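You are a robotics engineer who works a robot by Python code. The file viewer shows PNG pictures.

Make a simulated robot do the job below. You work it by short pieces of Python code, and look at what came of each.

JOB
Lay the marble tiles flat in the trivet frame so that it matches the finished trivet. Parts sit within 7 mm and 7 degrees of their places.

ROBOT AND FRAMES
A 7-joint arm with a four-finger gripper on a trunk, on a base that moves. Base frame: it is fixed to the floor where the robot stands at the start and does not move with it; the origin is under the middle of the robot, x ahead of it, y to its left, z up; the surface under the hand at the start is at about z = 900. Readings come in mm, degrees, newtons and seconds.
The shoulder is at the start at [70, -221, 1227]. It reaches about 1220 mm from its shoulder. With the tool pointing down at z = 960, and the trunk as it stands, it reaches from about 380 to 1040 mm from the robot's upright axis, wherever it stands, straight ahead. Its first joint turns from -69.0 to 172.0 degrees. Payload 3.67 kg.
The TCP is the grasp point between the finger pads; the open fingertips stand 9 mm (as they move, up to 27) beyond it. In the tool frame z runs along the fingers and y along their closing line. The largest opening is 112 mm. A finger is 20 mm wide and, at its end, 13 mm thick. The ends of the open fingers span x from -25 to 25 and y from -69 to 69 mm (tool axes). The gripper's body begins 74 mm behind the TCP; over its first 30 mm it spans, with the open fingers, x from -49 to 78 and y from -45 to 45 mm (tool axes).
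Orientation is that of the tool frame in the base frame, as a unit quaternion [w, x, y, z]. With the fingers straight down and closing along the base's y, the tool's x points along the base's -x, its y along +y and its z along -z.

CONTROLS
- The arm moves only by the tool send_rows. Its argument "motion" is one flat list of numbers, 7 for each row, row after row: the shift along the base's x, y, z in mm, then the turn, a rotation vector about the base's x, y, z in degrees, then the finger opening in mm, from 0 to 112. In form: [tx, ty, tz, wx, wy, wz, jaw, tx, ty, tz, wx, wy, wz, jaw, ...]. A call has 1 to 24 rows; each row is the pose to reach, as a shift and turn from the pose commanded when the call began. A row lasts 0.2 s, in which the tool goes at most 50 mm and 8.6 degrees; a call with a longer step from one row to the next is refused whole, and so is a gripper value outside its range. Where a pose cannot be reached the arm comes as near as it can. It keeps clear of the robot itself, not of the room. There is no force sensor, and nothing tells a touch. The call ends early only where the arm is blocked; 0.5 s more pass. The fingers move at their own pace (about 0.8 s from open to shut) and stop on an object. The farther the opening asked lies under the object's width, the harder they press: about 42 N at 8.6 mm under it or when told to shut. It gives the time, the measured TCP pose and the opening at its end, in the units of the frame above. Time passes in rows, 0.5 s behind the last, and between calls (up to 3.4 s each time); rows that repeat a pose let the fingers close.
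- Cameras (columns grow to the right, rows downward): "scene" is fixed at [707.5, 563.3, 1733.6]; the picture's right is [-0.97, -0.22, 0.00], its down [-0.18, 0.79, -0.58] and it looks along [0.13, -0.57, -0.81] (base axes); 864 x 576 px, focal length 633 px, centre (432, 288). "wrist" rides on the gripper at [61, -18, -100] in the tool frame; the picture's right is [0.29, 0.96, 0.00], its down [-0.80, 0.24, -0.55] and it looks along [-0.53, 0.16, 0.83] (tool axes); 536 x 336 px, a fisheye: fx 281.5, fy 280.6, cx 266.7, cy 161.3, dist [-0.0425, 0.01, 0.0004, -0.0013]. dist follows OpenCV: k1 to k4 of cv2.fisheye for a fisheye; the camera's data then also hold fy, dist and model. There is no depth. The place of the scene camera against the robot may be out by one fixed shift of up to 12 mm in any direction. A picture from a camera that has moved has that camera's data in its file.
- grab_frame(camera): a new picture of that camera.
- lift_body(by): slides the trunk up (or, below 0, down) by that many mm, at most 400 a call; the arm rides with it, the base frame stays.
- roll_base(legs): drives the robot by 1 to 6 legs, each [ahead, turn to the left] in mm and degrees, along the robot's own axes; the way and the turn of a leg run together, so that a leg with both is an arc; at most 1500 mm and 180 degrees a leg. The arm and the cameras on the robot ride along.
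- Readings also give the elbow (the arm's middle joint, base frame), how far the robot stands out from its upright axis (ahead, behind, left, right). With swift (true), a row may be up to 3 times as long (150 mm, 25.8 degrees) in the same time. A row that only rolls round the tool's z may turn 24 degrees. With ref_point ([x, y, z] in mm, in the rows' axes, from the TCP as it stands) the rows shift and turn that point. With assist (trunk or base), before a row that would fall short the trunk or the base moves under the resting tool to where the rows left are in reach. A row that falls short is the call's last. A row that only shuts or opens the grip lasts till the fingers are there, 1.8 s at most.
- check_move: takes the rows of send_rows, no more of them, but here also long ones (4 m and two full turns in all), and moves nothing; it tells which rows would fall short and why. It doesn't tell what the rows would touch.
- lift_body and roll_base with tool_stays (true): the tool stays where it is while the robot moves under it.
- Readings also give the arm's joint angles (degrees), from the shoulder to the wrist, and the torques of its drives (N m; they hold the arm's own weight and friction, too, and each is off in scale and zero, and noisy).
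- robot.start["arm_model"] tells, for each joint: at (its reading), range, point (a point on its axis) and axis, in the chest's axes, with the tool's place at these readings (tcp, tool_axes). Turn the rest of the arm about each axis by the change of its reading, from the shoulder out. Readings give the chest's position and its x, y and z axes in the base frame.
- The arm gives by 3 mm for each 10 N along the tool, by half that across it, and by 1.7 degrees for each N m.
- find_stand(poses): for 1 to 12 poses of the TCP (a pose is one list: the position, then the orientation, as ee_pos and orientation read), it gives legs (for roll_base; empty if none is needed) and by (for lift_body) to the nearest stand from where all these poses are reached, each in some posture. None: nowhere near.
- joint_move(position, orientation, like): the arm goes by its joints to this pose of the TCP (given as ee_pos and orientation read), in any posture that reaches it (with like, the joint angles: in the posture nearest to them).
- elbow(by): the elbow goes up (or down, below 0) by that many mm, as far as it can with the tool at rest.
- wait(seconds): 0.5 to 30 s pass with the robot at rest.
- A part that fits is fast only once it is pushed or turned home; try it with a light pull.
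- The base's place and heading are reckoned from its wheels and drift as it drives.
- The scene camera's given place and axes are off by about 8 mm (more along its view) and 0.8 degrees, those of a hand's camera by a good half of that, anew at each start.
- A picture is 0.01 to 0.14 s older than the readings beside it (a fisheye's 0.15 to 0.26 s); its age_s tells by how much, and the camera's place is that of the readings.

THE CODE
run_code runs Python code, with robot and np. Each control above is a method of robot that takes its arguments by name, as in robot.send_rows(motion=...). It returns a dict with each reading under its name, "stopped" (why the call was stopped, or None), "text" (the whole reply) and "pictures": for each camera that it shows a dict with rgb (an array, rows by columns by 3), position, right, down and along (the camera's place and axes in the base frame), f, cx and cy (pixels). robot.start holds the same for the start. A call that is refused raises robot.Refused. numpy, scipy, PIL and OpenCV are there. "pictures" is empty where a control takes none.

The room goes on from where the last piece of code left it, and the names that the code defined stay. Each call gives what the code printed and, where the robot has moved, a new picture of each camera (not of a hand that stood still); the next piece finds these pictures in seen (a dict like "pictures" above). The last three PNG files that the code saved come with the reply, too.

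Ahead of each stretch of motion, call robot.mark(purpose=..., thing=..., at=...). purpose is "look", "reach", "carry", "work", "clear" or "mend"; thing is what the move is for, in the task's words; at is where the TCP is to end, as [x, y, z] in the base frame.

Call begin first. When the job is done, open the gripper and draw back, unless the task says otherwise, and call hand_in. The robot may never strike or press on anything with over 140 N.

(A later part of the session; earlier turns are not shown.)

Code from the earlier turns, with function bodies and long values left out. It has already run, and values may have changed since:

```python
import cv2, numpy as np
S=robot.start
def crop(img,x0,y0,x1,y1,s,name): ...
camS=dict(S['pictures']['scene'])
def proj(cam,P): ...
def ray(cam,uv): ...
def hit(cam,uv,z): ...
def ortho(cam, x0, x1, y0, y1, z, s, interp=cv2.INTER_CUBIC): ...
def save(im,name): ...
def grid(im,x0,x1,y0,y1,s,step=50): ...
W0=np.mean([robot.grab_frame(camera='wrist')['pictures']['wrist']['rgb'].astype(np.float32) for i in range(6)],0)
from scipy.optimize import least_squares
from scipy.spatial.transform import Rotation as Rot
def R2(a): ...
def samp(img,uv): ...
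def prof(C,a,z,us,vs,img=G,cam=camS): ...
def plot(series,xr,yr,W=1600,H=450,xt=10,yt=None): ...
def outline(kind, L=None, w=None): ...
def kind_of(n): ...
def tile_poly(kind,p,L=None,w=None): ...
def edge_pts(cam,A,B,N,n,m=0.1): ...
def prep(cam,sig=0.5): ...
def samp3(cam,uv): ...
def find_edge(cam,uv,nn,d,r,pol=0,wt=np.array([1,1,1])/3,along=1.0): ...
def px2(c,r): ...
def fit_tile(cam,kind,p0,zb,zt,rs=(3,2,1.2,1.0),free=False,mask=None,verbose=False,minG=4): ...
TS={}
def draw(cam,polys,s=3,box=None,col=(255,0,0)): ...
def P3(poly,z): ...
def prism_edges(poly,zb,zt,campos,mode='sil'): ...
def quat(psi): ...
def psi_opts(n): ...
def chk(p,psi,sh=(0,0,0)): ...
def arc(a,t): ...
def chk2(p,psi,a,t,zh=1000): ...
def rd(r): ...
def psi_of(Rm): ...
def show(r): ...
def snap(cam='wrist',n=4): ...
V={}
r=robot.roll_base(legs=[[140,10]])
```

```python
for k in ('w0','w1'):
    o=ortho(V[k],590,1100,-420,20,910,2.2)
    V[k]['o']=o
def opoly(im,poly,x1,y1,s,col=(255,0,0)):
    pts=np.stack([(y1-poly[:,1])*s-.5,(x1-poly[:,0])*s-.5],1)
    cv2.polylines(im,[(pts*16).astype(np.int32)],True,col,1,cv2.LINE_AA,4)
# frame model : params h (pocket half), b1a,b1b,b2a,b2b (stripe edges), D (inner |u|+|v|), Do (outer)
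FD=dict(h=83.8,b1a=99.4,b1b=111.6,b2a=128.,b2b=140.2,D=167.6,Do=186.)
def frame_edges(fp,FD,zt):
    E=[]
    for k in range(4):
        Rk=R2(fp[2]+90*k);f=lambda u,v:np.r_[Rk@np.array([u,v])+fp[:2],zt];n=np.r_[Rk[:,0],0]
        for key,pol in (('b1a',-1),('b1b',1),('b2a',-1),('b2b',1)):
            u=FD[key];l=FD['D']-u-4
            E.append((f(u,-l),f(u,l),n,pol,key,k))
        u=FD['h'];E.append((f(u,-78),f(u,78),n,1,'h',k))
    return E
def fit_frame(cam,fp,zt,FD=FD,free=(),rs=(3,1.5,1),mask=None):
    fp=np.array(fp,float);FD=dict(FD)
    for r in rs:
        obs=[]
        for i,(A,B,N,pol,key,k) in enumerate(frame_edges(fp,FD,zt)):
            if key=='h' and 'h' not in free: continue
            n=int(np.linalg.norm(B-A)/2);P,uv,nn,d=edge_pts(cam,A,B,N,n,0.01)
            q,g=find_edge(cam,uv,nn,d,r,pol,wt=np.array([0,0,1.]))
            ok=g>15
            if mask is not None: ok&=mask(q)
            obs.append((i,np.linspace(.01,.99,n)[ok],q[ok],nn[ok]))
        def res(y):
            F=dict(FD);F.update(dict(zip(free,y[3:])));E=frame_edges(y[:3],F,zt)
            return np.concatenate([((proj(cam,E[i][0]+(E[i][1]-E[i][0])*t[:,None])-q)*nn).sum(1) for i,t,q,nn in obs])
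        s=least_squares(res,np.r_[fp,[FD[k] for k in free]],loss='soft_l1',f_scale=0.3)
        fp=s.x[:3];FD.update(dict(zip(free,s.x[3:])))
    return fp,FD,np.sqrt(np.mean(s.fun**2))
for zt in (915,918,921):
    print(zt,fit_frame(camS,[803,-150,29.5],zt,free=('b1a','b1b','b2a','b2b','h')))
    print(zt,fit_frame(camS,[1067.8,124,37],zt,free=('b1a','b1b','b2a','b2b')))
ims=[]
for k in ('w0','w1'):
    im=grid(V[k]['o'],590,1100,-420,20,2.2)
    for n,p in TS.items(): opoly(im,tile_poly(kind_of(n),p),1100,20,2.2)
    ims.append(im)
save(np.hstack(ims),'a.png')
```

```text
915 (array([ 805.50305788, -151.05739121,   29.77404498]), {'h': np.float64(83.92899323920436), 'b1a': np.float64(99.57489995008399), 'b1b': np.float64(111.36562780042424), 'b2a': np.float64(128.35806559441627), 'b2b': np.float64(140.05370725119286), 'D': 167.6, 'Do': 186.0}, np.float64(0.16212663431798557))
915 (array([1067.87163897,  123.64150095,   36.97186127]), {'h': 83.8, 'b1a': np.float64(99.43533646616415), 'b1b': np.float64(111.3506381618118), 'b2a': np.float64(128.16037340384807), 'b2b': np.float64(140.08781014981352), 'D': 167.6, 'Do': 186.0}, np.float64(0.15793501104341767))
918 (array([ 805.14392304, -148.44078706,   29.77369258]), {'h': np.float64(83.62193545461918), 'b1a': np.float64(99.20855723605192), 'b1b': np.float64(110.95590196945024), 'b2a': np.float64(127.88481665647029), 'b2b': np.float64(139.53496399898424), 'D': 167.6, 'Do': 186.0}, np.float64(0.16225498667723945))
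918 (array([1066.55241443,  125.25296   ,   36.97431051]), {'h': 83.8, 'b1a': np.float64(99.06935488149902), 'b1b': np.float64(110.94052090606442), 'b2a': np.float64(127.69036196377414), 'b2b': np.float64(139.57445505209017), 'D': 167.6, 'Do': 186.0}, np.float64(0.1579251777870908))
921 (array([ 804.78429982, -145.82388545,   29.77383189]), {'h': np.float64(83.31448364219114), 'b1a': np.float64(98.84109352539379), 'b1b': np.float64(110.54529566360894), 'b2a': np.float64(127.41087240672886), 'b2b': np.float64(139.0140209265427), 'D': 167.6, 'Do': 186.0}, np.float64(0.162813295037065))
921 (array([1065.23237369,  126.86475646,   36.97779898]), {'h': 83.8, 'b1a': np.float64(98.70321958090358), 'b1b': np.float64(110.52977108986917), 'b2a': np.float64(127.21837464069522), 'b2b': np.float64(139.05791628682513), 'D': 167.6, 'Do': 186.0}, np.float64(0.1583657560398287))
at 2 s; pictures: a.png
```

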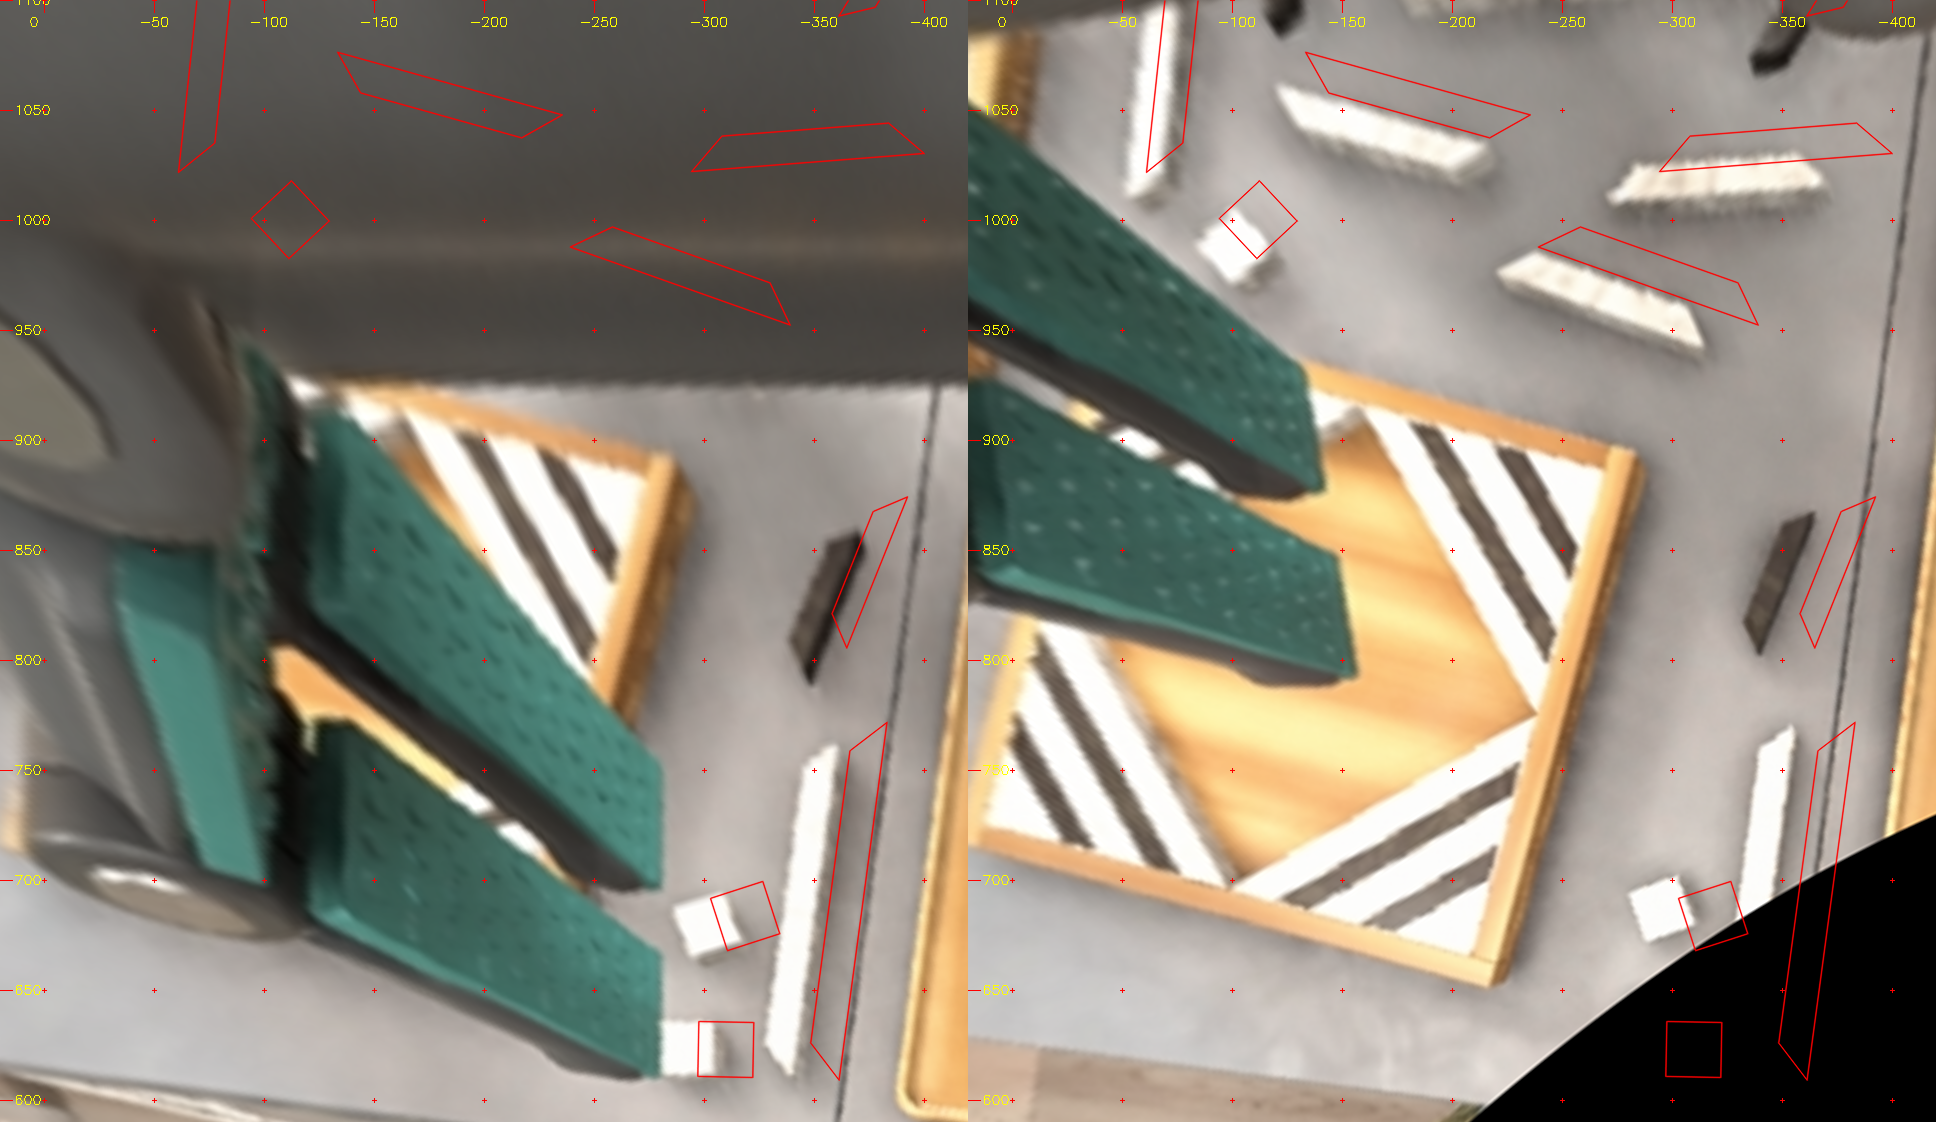

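```python
# ---------- general bundle on edges ----------
def camR(c): return np.stack([c['right'],c['down'],c['along']],1)
def mkcam(c,pos,Rm):
    prep(c);d=dict(c);d['position']=pos;d['right'],d['down'],d['along']=Rm[:,0],Rm[:,1],Rm[:,2];return d
def orth(Rm):
    u,s,vt=np.linalg.svd(Rm);return u@vt
def rv(w): return Rot.from_rotvec(np.radians(w)).as_matrix()
# nominal hand-eye
p_,R_=rd(V['w1']['r']);HE_R=orth(R_.T@camR(V['w1']));p0_,R0_=rd(S);print(np.round(HE_R,4),np.round(R0_.T@camR(V['w0']),4))
HE_R=orth(HE_R+R0_.T@camR(V['w0']));HE_p=np.array([61.2,-17.9,-100.])
MASK={}
MASK[112]=[np.array([(160,330),(180,295),(280,285),(400,195),(485,205),(470,340),(445,375),(462,385),(455,490),(428,540),(432,625),(520,640),(595,705),(600,750),(1125,820),(1095,800),(1040,620),(1088,542),(1135,552),(1115,495),(1168,403),(1215,415),(1315,570),(1380,590),(1405,660),(1350,720),(1312,815),(1330,870),(1400,960),(1420,1008),(150,1008),(250,770),(275,750),(195,650),(185,540),(165,430)])/3.]
def mkmask(polys,dil=3):
    m=np.zeros((336,536),np.uint8)
    for p in polys: cv2.fillPoly(m,[np.round(p).astype(np.int32)],1)
    yy,xx=np.mgrid[:336,:536];m[np.hypot(xx-266.7,yy-161.3)>285]=1
    m=cv2.dilate(m,np.ones((2*dil+1,2*dil+1),np.uint8));m[:3]=1;m[-3:]=1;m[:,:3]=1;m[:,-3:]=1
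    return m
def maskf(m):
    def f(q):
        H,W=m.shape;i=np.round(q).astype(int);ok=(i[:,0]>=0)&(i[:,0]<W)&(i[:,1]>=0)&(i[:,1]<H)
        return ok&(m[np.clip(i[:,1],0,H-1),np.clip(i[:,0],0,W-1)]==0)
    return f
M112=mkmask(MASK[112]);V['w0']['mask']=M112;V['w1']['mask']=M112
# point-based start
def tips(n): return tile_poly(kind_of(n),TS[n])[:2]
def near(pts,p): return pts[np.argmin(np.linalg.norm(pts-p,axis=1))]
def o2w(c,r,off): return np.array([1100-r/2.2,20-(c-off)/2.2,910])
FP=np.array([805.1,-148.4,29.77])
pc=np.array([[1,1],[1,-1],[-1,-1],[-1,1]])*83.6@R2(FP[2]).T+FP[:2]
cor={'w0':[(707,930,'Q3'),(835,746,'LW4'),(793,1075,'LW4'),(862,530,'SB4'),(402,412,'P')],
'w1':[(1661,908,'Q3'),(1793,727,'LW4'),(1814,512,'SB4'),(1760,655,'SB4'),(1497,272,'MW4'),(1705,348,'MW4'),(1277,86,'MW2'),(1495,153,'MW2'),(1233,245,'Q2'),(1607,197,'MW3'),(1828,183,'MW3'),(1537,712,'P'),(1230,888,'P')]}
obs=[]
for k,l in cor.items():
    for c,r_,n in l:
        w=o2w(c,r_,0 if k=='w0' else 968);uv=proj(V[k],w);g=w[:2]+[5,-22]
        X=TS[n][:2] if n[0]=='Q' else near(pc if n=='P' else tips(n),g)
        z=918 if n=='P' else 909.5
        obs.append((k,uv,proj(camS,np.r_[X,z]),z-900))
def cams(y):
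    cs=mkcam(camS,camS['position']+y[0:3],rv(y[3:6])@orth(camR(camS)));out={'s':cs}
    for k,j in (('w0',13),('w1',19)):
        Rm=orth(camR(V[k]));Rt=Rm@HE_R.T
        out[k]=mkcam(V[k],V[k]['position']+Rt@y[6:9]+y[j:j+3],rv(y[j+3:j+6])@Rt@rv(y[9:12])@HE_R)
    return out
sig=np.r_[[8,8,8],[.5]*3,[3]*3,[.3]*3,30,[2,2,.7],[.05,.05,.2],[.6]*3,[.05]*3]
def res(y):
    c=cams(y);o=[y/sig]
    for k,uv,us,dz in obs: o.append((proj(c[k],hit(c['s'],us,900+y[12]+dz))-uv)/0.8)
    return np.concatenate(o)
s=least_squares(res,np.zeros(25));print(np.round(s.x,2));print(np.round(s.fun[25:],1));print(np.round(np.sqrt(np.diag(np.linalg.inv(s.jac.T@s.jac))),2))
Y0=s.x
```

```text
[[ 0.2877 -0.7968 -0.5313]
 [ 0.9577  0.2381  0.1615]
 [-0.0022 -0.5553  0.8316]] [[ 0.2901 -0.7965 -0.5304]
 [ 0.957   0.2421  0.16  ]
 [ 0.001  -0.5541  0.8325]]
[ 4.540e+00  5.760e+00 -1.343e+01  5.900e-01  1.600e-01 -5.000e-02
  8.800e-01 -8.100e-01 -1.990e+00 -8.000e-02 -1.000e-02 -1.600e-01
 -1.061e+01 -3.100e-01  2.500e-01  2.600e-01  1.000e-02 -1.000e-02
  3.000e-02  0.000e+00 -6.000e-02 -1.100e-01 -1.000e-02  1.000e-02
  0.000e+00]
[-0.3  1.6 -1.6  0.6  0.9 -2.   1.3  0.3 -0.   0.1 -0.3  0.2 -1.1  0.8
  0.   0.5  1.1  1.2 -0.2 -0.2  0.4  0.3 -0.6 -0.3  0.5  1.5 -0.5 -0.2
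 -0.8 -1.6 -0.1 -0.9  0.7 -1.   0.8 -0.9]
[5.51 6.21 5.38 0.2  0.21 0.24 2.85 2.96 2.87 0.24 0.21 0.23 4.17 1.48
 1.41 0.67 0.05 0.05 0.16 0.59 0.58 0.58 0.05 0.05 0.05]
at 2 s; pictures: none, as the robot has not moved
```

```python
cS=cams(Y0)['s'];ZT=900+Y0[12]
TW={}
for n,p in TS.items():
    a=hit(cS,proj(camS,np.r_[p[:2],909.5]),ZT+9.5);b=hit(cS,proj(camS,np.r_[p[:2]+R2(p[2])[:,1]*10,909.5]),ZT+9.5)
    TW[n]=np.r_[a[:2],np.degrees(np.arctan2(*(b-a)[1::-1]))-90]
    TW[n][2]=(TW[n][2]+180)%360-180
print({n:np.round(p,1).tolist() for n,p in TW.items()})
CMD=np.array([772.0,-363.0,1139.0,10.0]);JAW=112.
HIST=[]
def send(rows,**kw):
    # rows: absolute (x,y,z,psi,jaw)
    global CMD,JAW
    m=[]
    for x,y,z,ps,j in rows: m+=[x-CMD[0],y-CMD[1],z-CMD[2],0,0,ps-CMD[3],j]
    r=robot.send_rows(motion=[float(v) for v in m],**kw)
    CMD=np.array(rows[-1][:4],float);JAW=rows[-1][4]
    p,Rm=rd(r);HIST.append((CMD.copy(),JAW,{k:v for k,v in r.items() if k!='pictures'}))
    print('t %.1f cmd'%r['t'],np.round(CMD,2),'err',np.round(np.r_[p-CMD[:3],(psi_of(Rm)-CMD[3]+180)%360-180],2),'tilt',np.round(np.degrees(Rm[:2,2]),2),'w',r['gripper_width'],'stop',r['stopped'])
    print('   J',r['joint angles'],'tq',r['joint torques'],'chest z',r['chest position'][2])
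    if r['stopped']: print(r['text'])
    return r
def path(way,jaw=None,vmax=42.,wmax=8.,rad=30.,jaw_span=(0,0.6),start=None,nmin=2):
    # rounded polyline through way (x,y,z,psi), eased timing
    W=[np.array(CMD if start is None else start,float)]+[np.array(w,float) for w in way]
    pts=[W[0]]
    for i in range(1,len(W)-1):
        a,b,c=W[i-1],W[i],W[i+1];l1=np.linalg.norm((b-a)[:3]);l2=np.linalg.norm((c-b)[:3])
        p=b+(a-b)*min(0.5,rad/max(l1,1e-6));q=b+(c-b)*min(0.5,rad/max(l2,1e-6))
        for t in np.linspace(0,1,12): pts.append((1-t)**2*p+2*t*(1-t)*b+t*t*q)
    pts.append(W[-1]);pts=np.array(pts)
    d=np.maximum(np.linalg.norm(np.diff(pts[:,:3],axis=0),axis=1)/vmax,np.abs(np.diff(pts[:,3]))/wmax)+1e-9
    s=np.r_[0,np.cumsum(d)];Ltot=s[-1]
    n=nmin
    while True:
        k=np.arange(n)+.5;v=np.minimum(1,np.minimum(k/1.5,(n-k)/2.2))
        if v.sum()>=Ltot: break
        n+=1
    ss=np.cumsum(v)/v.sum()*Ltot
    rows=np.stack([np.interp(ss,s,pts[:,i]) for i in range(4)],1);rows[-1]=W[-1]
    j0=JAW;j1=JAW if jaw is None else jaw
    f=np.clip((np.arange(1,n+1)/n-jaw_span[0])/(jaw_span[1]-jaw_span[0]),0,1)
    return [list(rw)+[j0+(j1-j0)*ff] for rw,ff in zip(rows,f)]
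def xdir(psi): return -R2(psi)[:,0]   # tool x in base
def ydir(psi): return R2(psi)[:,1]
p=TW['LW4'];psi=p[2]+90
g=p[:2]+xdir(psi)*27
rows=path([[g[0],g[1],975,psi]],jaw=32);print(np.round(rows,1))
robot.mark(purpose='reach',thing='long white marble tile',at=[float(g[0]),float(g[1]),921])
r=send(rows)
def view(name,r,big=True):
    c=snap();c['r']={k:v for k,v in r.items() if k!='pictures'};c['cmd']=CMD.copy();c['jaw']=r['gripper_width'];V[name]=c
    if big: save(cv2.resize(c['rgb'],None,fx=3,fy=3,interpolation=cv2.INTER_CUBIC),'w.png')
    return c
view('w2',r);V['s2']=snap('scene')
crop(np.clip(V['s2']['rgb'],0,255).astype(np.uint8),470,40,650,210,7,'a.png')
```

```text
{'LW1': [970.2, 347.1, -94.3], 'LW2': [1099.1, -55.3, 84.0], 'LW3': [1131.3, -246.7, -174.2], 'LW4': [693.0, -336.9, -97.4], 'LB1': [863.5, 165.9, 169.8], 'LB2': [785.6, 270.0, -99.0], 'LB3': [762.0, 322.1, 95.2], 'LB4': [704.4, 145.0, -168.0], 'MW1': [852.7, 71.6, 87.0], 'MW2': [1051.6, -158.3, -16.0], 'MW3': [1029.9, -318.4, -175.8], 'MW4': [974.5, -265.0, 160.1], 'SB1': [786.5, 188.4, 8.1], 'SB2': [1140.9, -109.4, 90.8], 'SB3': [1115.7, -356.2, 58.8], 'SB4': [841.4, -344.6, -111.6], 'Q1': [900.2, 295.9, 49.3], 'Q2': [998.1, -89.3, 43.2], 'Q3': [685.4, -291.9, 18.2], 'Q4': [625.6, -283.5, -1.1]}
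[[ 7.6530e+02 -3.6110e+02  1.1286e+03  8.9000e+00  9.3000e+01]
 [ 7.4510e+02 -3.5550e+02  1.0973e+03  5.6000e+00  7.3900e+01]
 [ 7.2490e+02 -3.4980e+02  1.0660e+03  2.2000e+00  5.4900e+01]
 [ 7.0480e+02 -3.4420e+02  1.0347e+03 -1.1000e+00  3.5800e+01]
 [ 6.8460e+02 -3.3850e+02  1.0034e+03 -4.4000e+00  3.2000e+01]
 [ 6.7080e+02 -3.3470e+02  9.8210e+02 -6.7000e+00  3.2000e+01]
 [ 6.6620e+02 -3.3340e+02  9.7500e+02 -7.4000e+00  3.2000e+01]]
t 3.6 cmd [ 666.24 -333.41  975.     -7.42] err [-0.64 -1.99 -2.   -0.04] tilt [0.12 0.11] w 31.9 stop None
   J [151.8, 13.0, -25.6, 136.4, 6.9, -13.0, -17.9] tq [26.92, -10.67, -1.09, -6.44, -0.31, -0.02, 0.05] chest z 1227.3
at 4 s; pictures: scene, wrist, w.png, a.png
```

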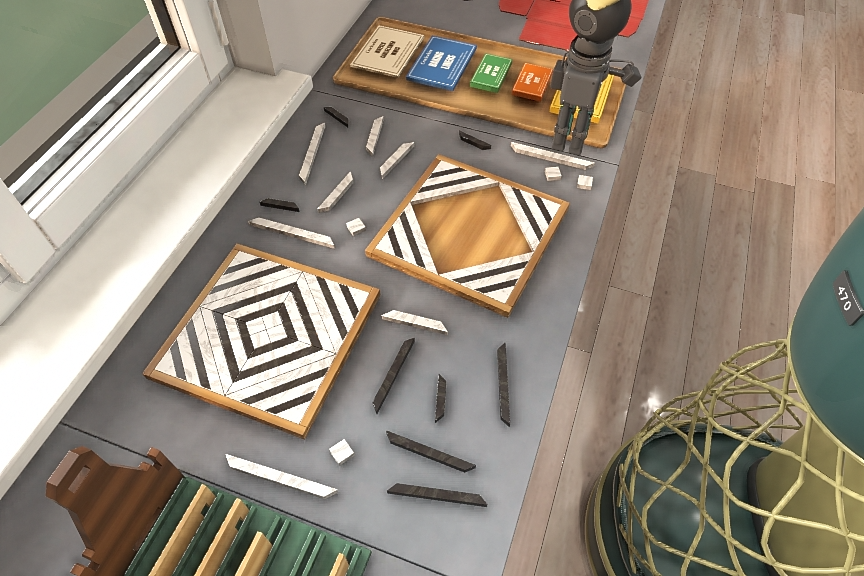

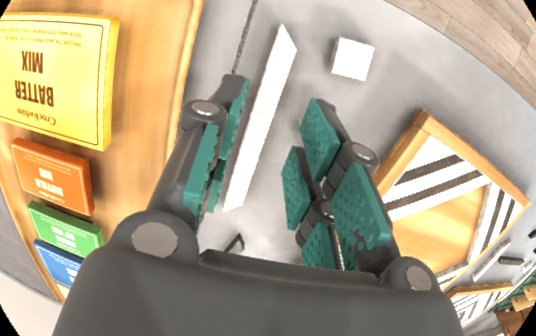

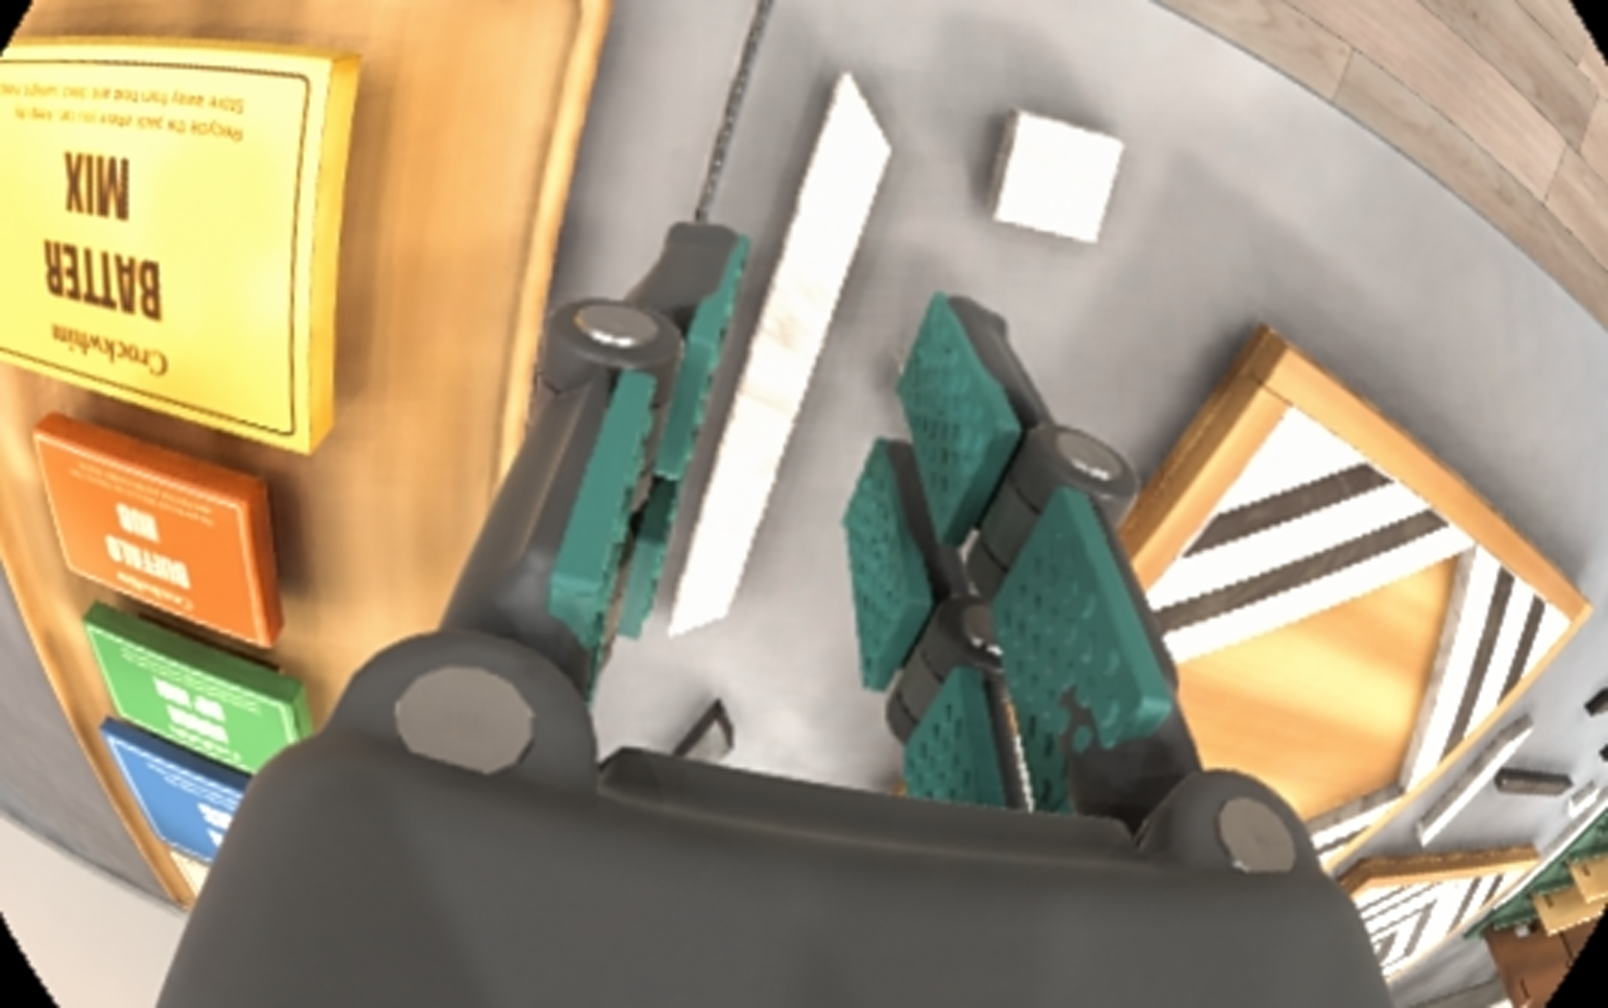

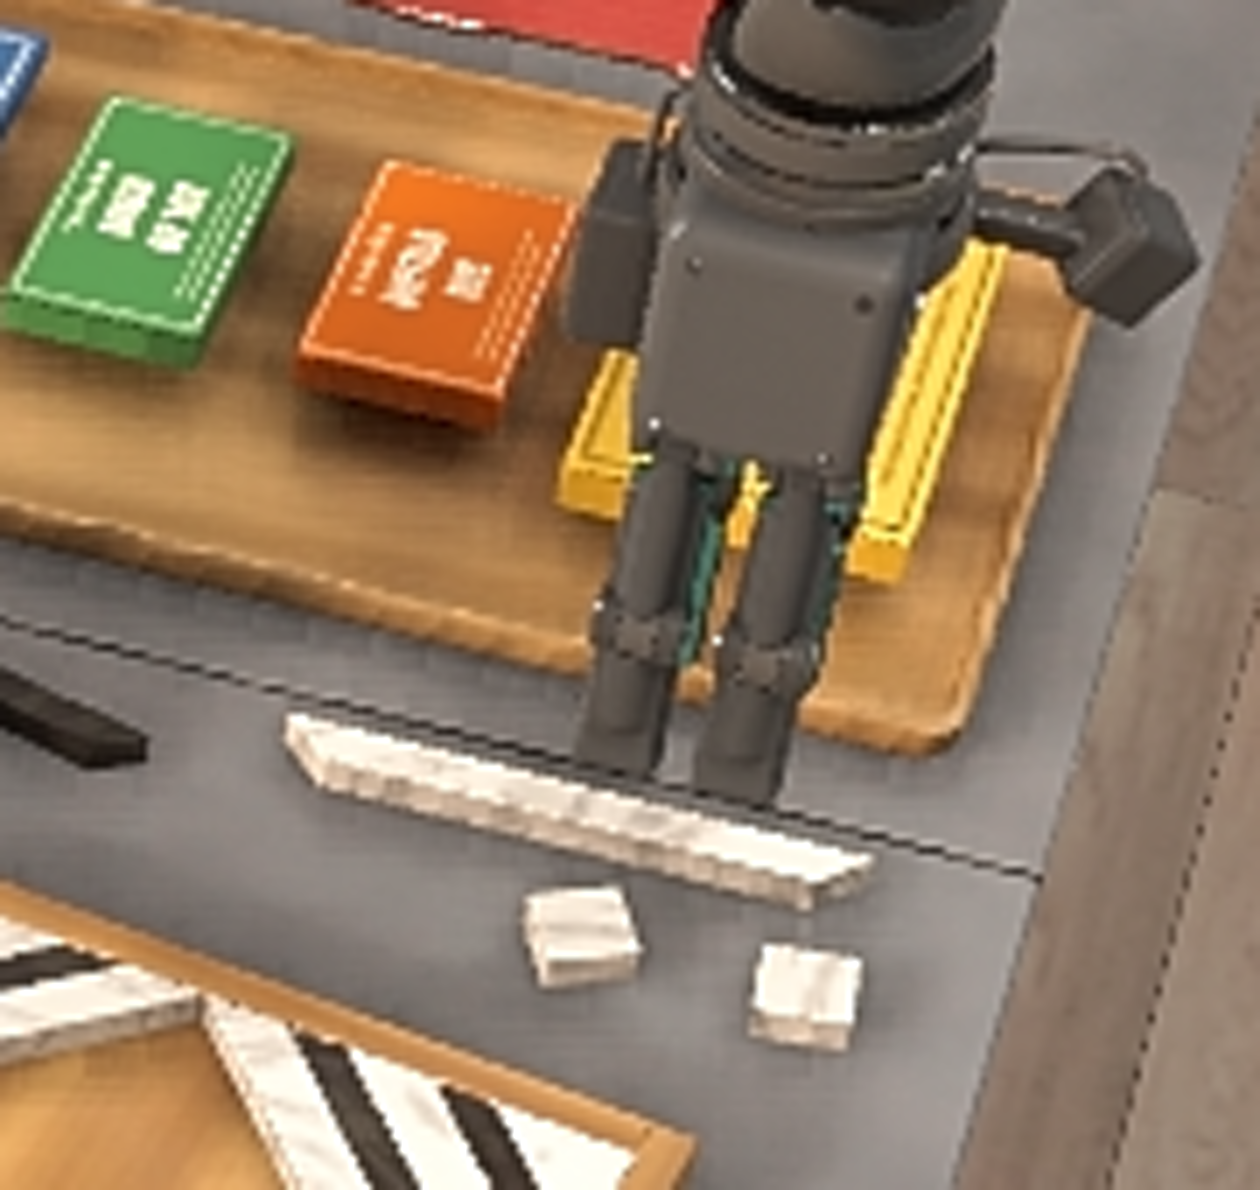

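```python
def zoom(img,x0,y0,x1,y1,s,gamma=1.0,step=10):
    c=np.clip(img[y0:y1,x0:x1],0,255)
    c=255*(c/255)**gamma
    c=np.ascontiguousarray(np.clip(cv2.resize(c.astype(np.float32),None,fx=s,fy=s,interpolation=cv2.INTER_CUBIC),0,255).astype(np.uint8))
    for x in range(int(np.ceil(x0/step))*step,x1,step):
        X=int((x-x0+.5)*s);cv2.line(c,(X,0),(X,8),(255,0,0),1);cv2.putText(c,str(x),(X-12,20),0,0.4,(255,0,0),1)
        for y in range(int(np.ceil(y0/step))*step,y1,step):
            cv2.circle(c,(X,int((y-y0+.5)*s)),1,(255,0,0),-1)
    for y in range(int(np.ceil(y0/step))*step,y1,step):
        Y=int((y-y0+.5)*s);cv2.line(c,(0,Y),(8,Y),(255,0,0),1);cv2.putText(c,str(y),(10,Y+4),0,0.4,(255,0,0),1)
    return c
save(zoom(V['w2']['rgb'],195,65,350,240,8,0.8),'a.png')
save(np.hstack([zoom(V['w1']['rgb'],110,55,175,185,9,0.8),zoom(V['w0']['rgb'],335,120,425,250,9,0.8)]),'b.png')
```

```text
at 4 s; pictures: a.png, b.png
```

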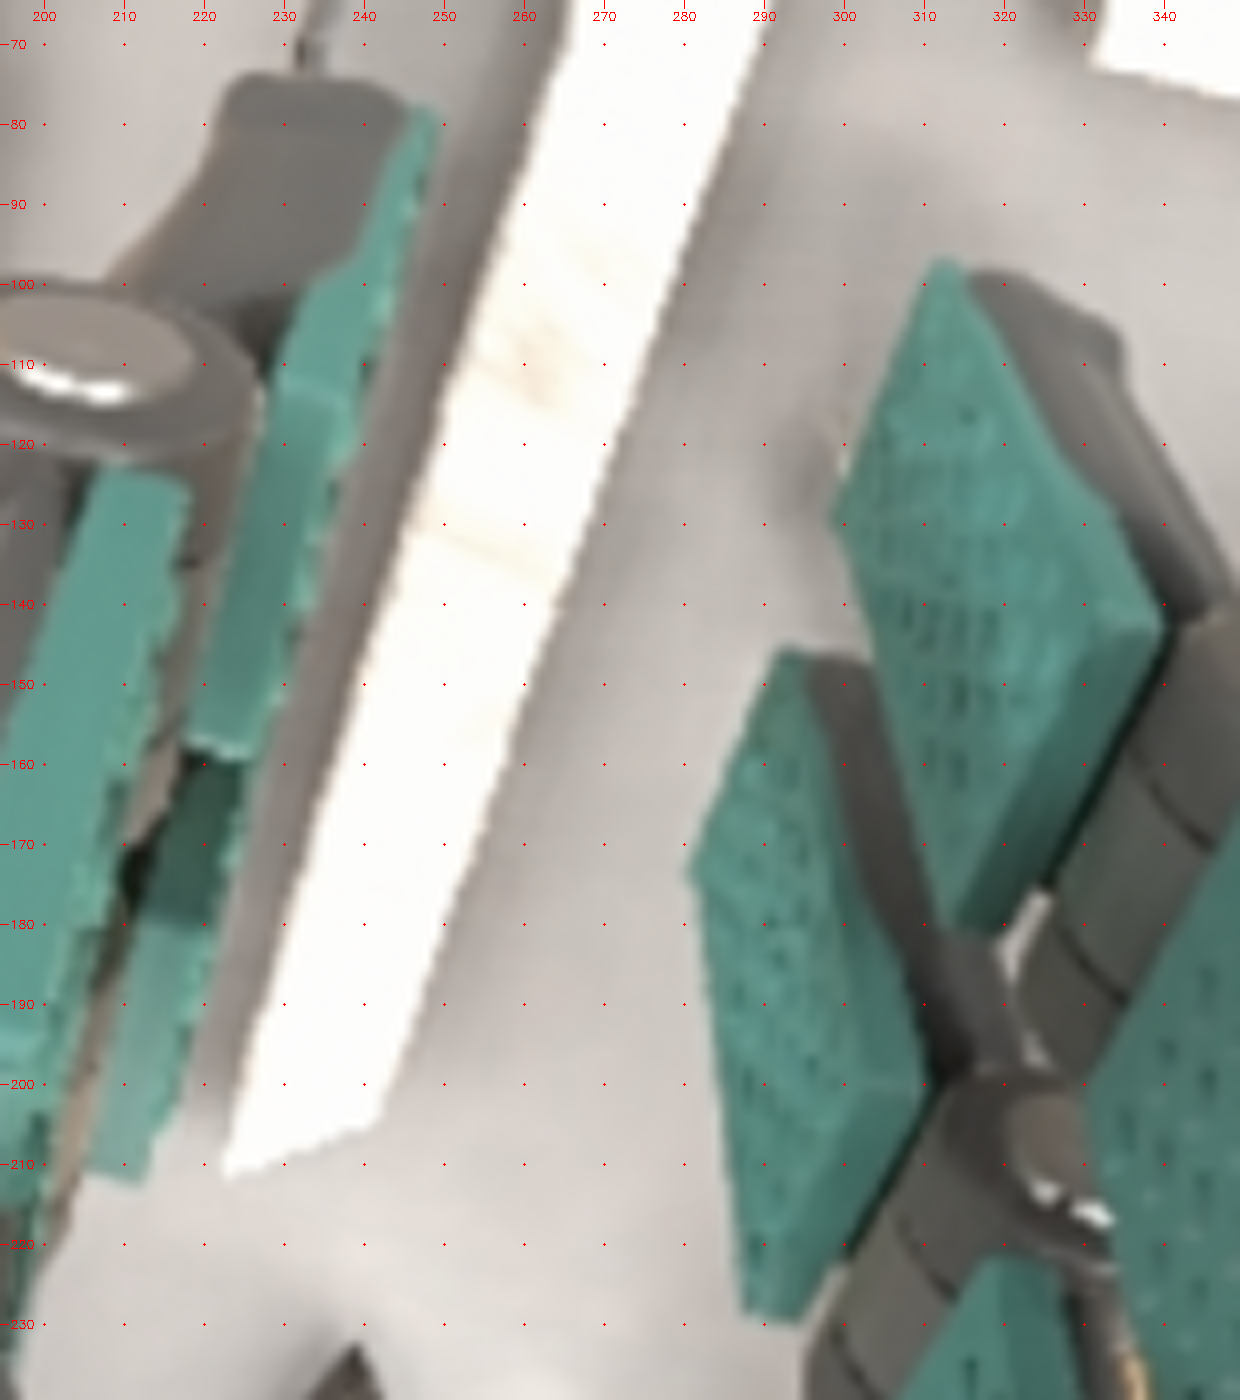

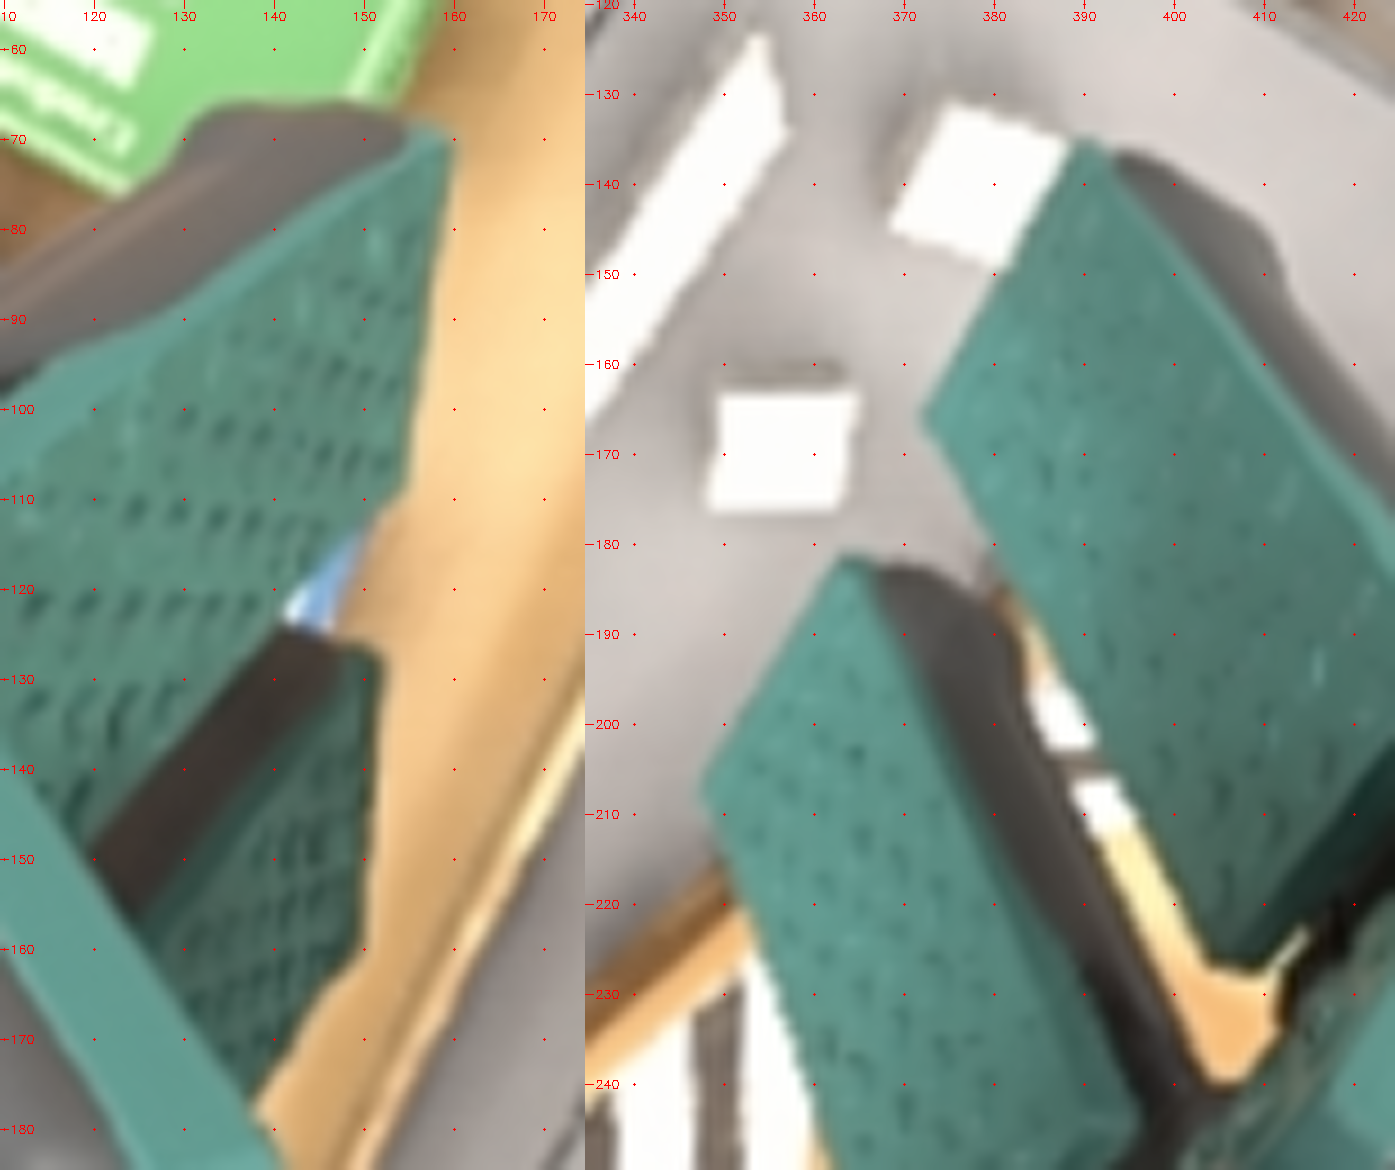

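```python
FO={'L':[(160.3,69.3),(154.9,109.3),(152.3,126.8),(150.0,160.5)],'R':[(389.0,134.3),(371.5,165.8),(363.0,180.7),(347.2,207.3)]}
F32={'L':[(249.6,78.6)],'R':[(311.2,96.3),(298.2,129.2),(291.8,144.8),(280.0,173.5)]}
WI={k:V['w1'][k] for k in ('f','fy','cx','cy','dist','model')}
def toolcam(he):
    Rm=rv(he[3:6])@HE_R;d=dict(WI);d['position']=HE_p+he[:3];d['right'],d['down'],d['along']=Rm.T;return d
def fres(he,f):
    xc,pw,zo,z32,dy=f;c=toolcam(he);xs=[xc+pw/2,xc-pw/2,-xc+pw/2,-xc-pw/2];o=[]
    for D,w,z in ((FO,111.8,zo),(F32,31.9,z32)):
        for sd,sg in (('L',-1),('R',1)):
            for x,uv in zip(xs,D[sd]): o.append((proj(c,[x,sg*(w/2+dy),z])-uv)/0.4)
    o.append([(xc-15)/0.5,(pw-20)/1,(zo-9)/0.5,dy/0.5])
    return np.concatenate(o)
s=least_squares(lambda y:np.r_[fres(y[:6],y[6:]),y[:3]/3,y[3:6]/0.3],np.r_[np.zeros(6),15,20,9,26,0])
print(np.round(s.x,2));print(np.round(s.fun,1));print(np.round(np.sqrt(np.diag(np.linalg.inv(s.jac.T@s.jac))),2))
HE0=s.x[:6].copy();FG0=s.x[6:].copy()
```

```text
[ 3.530e+00 -1.620e+00 -5.570e+00  3.000e-02  1.800e-01 -1.000e-02
  1.493e+01  1.994e+01  9.150e+00  2.681e+01 -2.000e-02]
[-0.4 -0.4 -0.8 -0.4  0.8  1.3  0.1 -0.5  0.1  0.   0.1  0.7  0.3 -0.2
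 -0.4 -0.7  0.5 -0.7 -0.2 -0.2 -0.7  1.  -0.1  0.5  0.7 -0.5 -0.1 -0.1
  0.3 -0.   1.2 -0.5 -1.9  0.1  0.6 -0. ]
[0.53 0.59 0.7  0.21 0.24 0.11 0.08 0.14 0.49 0.61 0.15]
at 4 s; pictures: none, as the robot has not moved
```

```python
MASK[32]=[np.array([(150,1008),(250,770),(310,730),(350,665),(435,625),(535,385),(550,310),(625,295),(670,220),(755,232),(735,330),(690,480),(645,640),(610,645),(600,750),(900,790),(885,700),(862,685),(840,520),(875,435),(905,438),(893,385),(935,288),(1005,312),(1055,420),(1110,440),(1142,490),(1125,540),(1200,765),(1265,775),(1315,830),(1330,870),(1400,960),(1420,1008)])/3.]
M32=mkmask(MASK[32]);V['w2']['mask']=M32
names=list(TW.keys());kinds=['LW','LB','MW','SB','Q']
PAR={};PRI={}
def setp(k,v,sig=None,mu=None):
    PAR[k]=np.array(v,float).ravel()
    if sig is not None: PRI[k]=(np.array(PAR[k] if mu is None else mu,float)*np.ones(len(PAR[k])),np.array(sig,float)*np.ones(len(PAR[k])))
setp('he',HE0,[3,3,3,.3,.3,.3],0);setp('fg',FG0)
setp('sc',Y0[:6],[10,10,12,.6,.6,.6],0)
setp('z',[ZT-3,9.5,18.],[20,1.5,6])   # counter z, tile thickness, frame top over counter
a=hit(cS,proj(camS,[805.14,-148.44,918]),ZT+18);setp('fp',[a[0],a[1],29.6],[30,30,5])
setp('fd',[82.8,98.3,110,126.7,138.3],5)
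for n in names: setp(n,TW[n],[30,30,10])
for k,v in zip(kinds,[(163,14.3),(131.7,11.8),(107.6,15.4),(72.8,11.7),(25,25)]): setp('d'+k,v,[4,1.5])
setp('bs',[0,0],0.3)
def addview(k,sg=(.6,.6,.6,.1,.1,.1),tiles=None):
    c=V[k];p,Rm=rd(c['r']);Rc=orth(camR(c))@HE_R.T;pc=c['position']-Rc@HE_p
    c['Rt']=orth(Rm+Rc);c['pt']=(p+pc)/2;setp('v'+k,np.zeros(6),sg);setp('b'+k,[0.4,0.1],[0.4,0.3],[.4,.1]);c['tiles']=tiles
addview('w0',(2,2,.6,.1,.1,.3));addview('w1',(.45,)*3+(.08,)*3);addview('w2',(.45,)*3+(.08,)*3)
def toolpose(k,P):
    c=V[k];v=P['v'+k];return c['pt']+v[:3],rv(v[3:])@c['Rt']
def getcam(k,P):
    if k=='s': return mkcam(camS,camS['position']+P['sc'][:3],rv(P['sc'][3:])@orth(camR(camS)))
    p,Rt=toolpose(k,P);return mkcam(V[k],p+Rt@(HE_p+P['he'][:3]),Rt@rv(P['he'][3:])@HE_R)
FKEY=['h','b1a','b1b','b2a','b2b']
def obj_edges(o,P):
    zT,T,zF=P['z']
    if o=='F':
        F=dict(zip(FKEY,P['fd']));F['D']=2*F['h'];E=frame_edges(P['fp'],F,zT+zF)
        return np.array([e[0] for e in E]),np.array([e[1] for e in E]),np.array([e[2] for e in E])
    k=kind_of(o);d=P['d'+k];poly=tile_poly(k,P[o],d[0],d[1]);nx=np.roll(poly,-1,0);t=nx-poly;t/=np.linalg.norm(t,axis=1)[:,None]
    N=np.c_[t[:,1],-t[:,0],np.zeros(4)]
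    return np.r_[P3(poly,zT+T),P3(poly,zT)],np.r_[P3(nx,zT+T),P3(nx,zT)],np.r_[N,N]
def observe(k,P,r,objs):
    cam=getcam(k,P);mf=maskf(V[k]['mask']) if k!='s' else (lambda q:np.ones(len(q),bool));out=[]
    b=P['b'+k]
    for o in objs:
        A,B,N=obj_edges(o,P);L=[]
        for e in range(len(A)):
            vis=N[e]@(cam['position']-A[e])>0;wt=np.array([1,1,1])/3;bi=0;ming=8
            if o=='F':
                pol=[-1,1,-1,1,1][e%5];wt=np.array([0,0,1.]);m=0.02;ming=15
            elif kind_of(o) in('LB','SB'):
                if (e>=4)!=vis: continue
                pol=1;bi=1;ming=6;m=min(0.25,2.5/np.linalg.norm(B[e]-A[e]))
            else:
                if e>=4: continue
                pol=-1;m=min(0.25,2.5/np.linalg.norm(B[e]-A[e]))
            mid=(A[e]+B[e])/2-cam['position']
            if mid@cam['along']<0.3*np.linalg.norm(mid): continue
            if k!='s' and np.linalg.norm(mid)>520: continue
            n=int(np.clip(np.linalg.norm(proj(cam,A[e])-proj(cam,B[e]))/2.0,4,80))
            Pp,uv,nn,d=edge_pts(cam,A[e],B[e],N[e],n,m);ok=mf(uv)
            if ok.sum()<3: continue
            q,g=find_edge(cam,uv-nn*pol*b[bi],nn,d,r,pol,wt);ok&=(g>ming)
            if ok.sum()<3: continue
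            ok&=g>0.5*np.median(g[ok]);c=ok.sum()
            w=1.0 if not(vis and bi==0 and (o!='F' or e%5==4)) else 0.4
            L.append((np.full(c,e),np.linspace(m,1-m,n)[ok],q[ok],nn[ok],np.full(c,pol),np.full(c,bi),np.full(c,w/np.sqrt(1+c/12))))
        if L: out.append((o,)+tuple(np.concatenate([l[i] for l in L]) for i in range(7)))
    return out
def vres(k,P,ob,E=None,raw=False):
    cam=getcam(k,P);b=P['b'+k];out=[]
    for o,e,t,q,nn,pol,bi,w in ob:
        A,B,N=E[o] if E else obj_edges(o,P)
        rr=((proj(cam,A[e]+(B[e]-A[e])*t[:,None])-q)*nn).sum(1)-pol*b[bi]
        out.append(rr if raw else np.sign(rr)*np.sqrt(2*(np.sqrt(1+(rr/0.4)**2)-1))*0.4*w/0.25)
    return out if raw else (np.concatenate(out) if out else np.zeros(0))
def bundle(views,free,rs=(3,1.5,1),extra=None,verbose=True):
    for r in rs:
        OB={k:observe(k,PAR,r,objs) for k,objs in views.items()}
        sz=[len(PAR[k]) for k in free];ix=np.r_[0,np.cumsum(sz)]
        def un(y):
            P=dict(PAR);P.update({k:y[ix[i]:ix[i+1]] for i,k in enumerate(free)});return P
        allo=set(o[0] for ob in OB.values() for o in ob)
        def f(y):
            P=un(y);E={o:obj_edges(o,P) for o in allo}
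            o=[vres(k,P,ob,E) for k,ob in OB.items()]+[(P[k]-PRI[k][0])/PRI[k][1] for k in free if k in PRI]
            if 'he' in free: o.append(fres(P['he'],P['fg']))
            if extra: o.append(extra(P))
            return np.concatenate(o)
        y=np.concatenate([PAR[k] for k in free])
        for it in range(4):
            r0=f(y);J=np.stack([(f(y+1e-3*np.eye(len(y))[i])-r0)/1e-3 for i in range(len(y))],1)
            H=J.T@J+1e-6*np.eye(len(y));dy=-np.linalg.solve(H,J.T@r0);st=1
            while (f(y+st*dy)**2).sum()>(r0**2).sum() and st>1e-2: st/=2
            y=y+st*dy
            if np.abs(st*dy).max()<0.02: break
        PAR.update({k:v.copy() for k,v in un(y).items()})
    sd=np.sqrt(np.diag(np.linalg.inv(H)));SD={k:sd[ix[i]:ix[i+1]] for i,k in enumerate(free)}
    if verbose:
        for k,ob in OB.items(): print(k,' '.join('%s:%d/%.2f'%(o[0],len(x),np.sqrt(np.mean(x**2))) for o,x in zip(ob,vres(k,PAR,ob,raw=True))))
    return SD
def overlay(k,objs,s=3,box=None,P=None):
    P=P or PAR;cam=getcam(k,P);pol=[]
    for o in objs:
        A,B,N=obj_edges(o,P)
        if ((A.mean(0)-cam['position'])@cam['along'])<0: continue
        pol+=[np.array([a,b]) for a,b in list(zip(A,B))[:(20 if o=='F' else 4)]]
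    return draw(cam,pol,s,box)
np.set_printoptions(suppress=True,linewidth=200)
# rough start for w2 by points
pts2=[((847,70),'LW4',0),((668,637),'LW4',1)]
save(overlay('w2',['F']+names),'a.png');save(overlay('w1',['F']+names),'b.png')
```

```text
at 4 s; pictures: a.png, b.png
```

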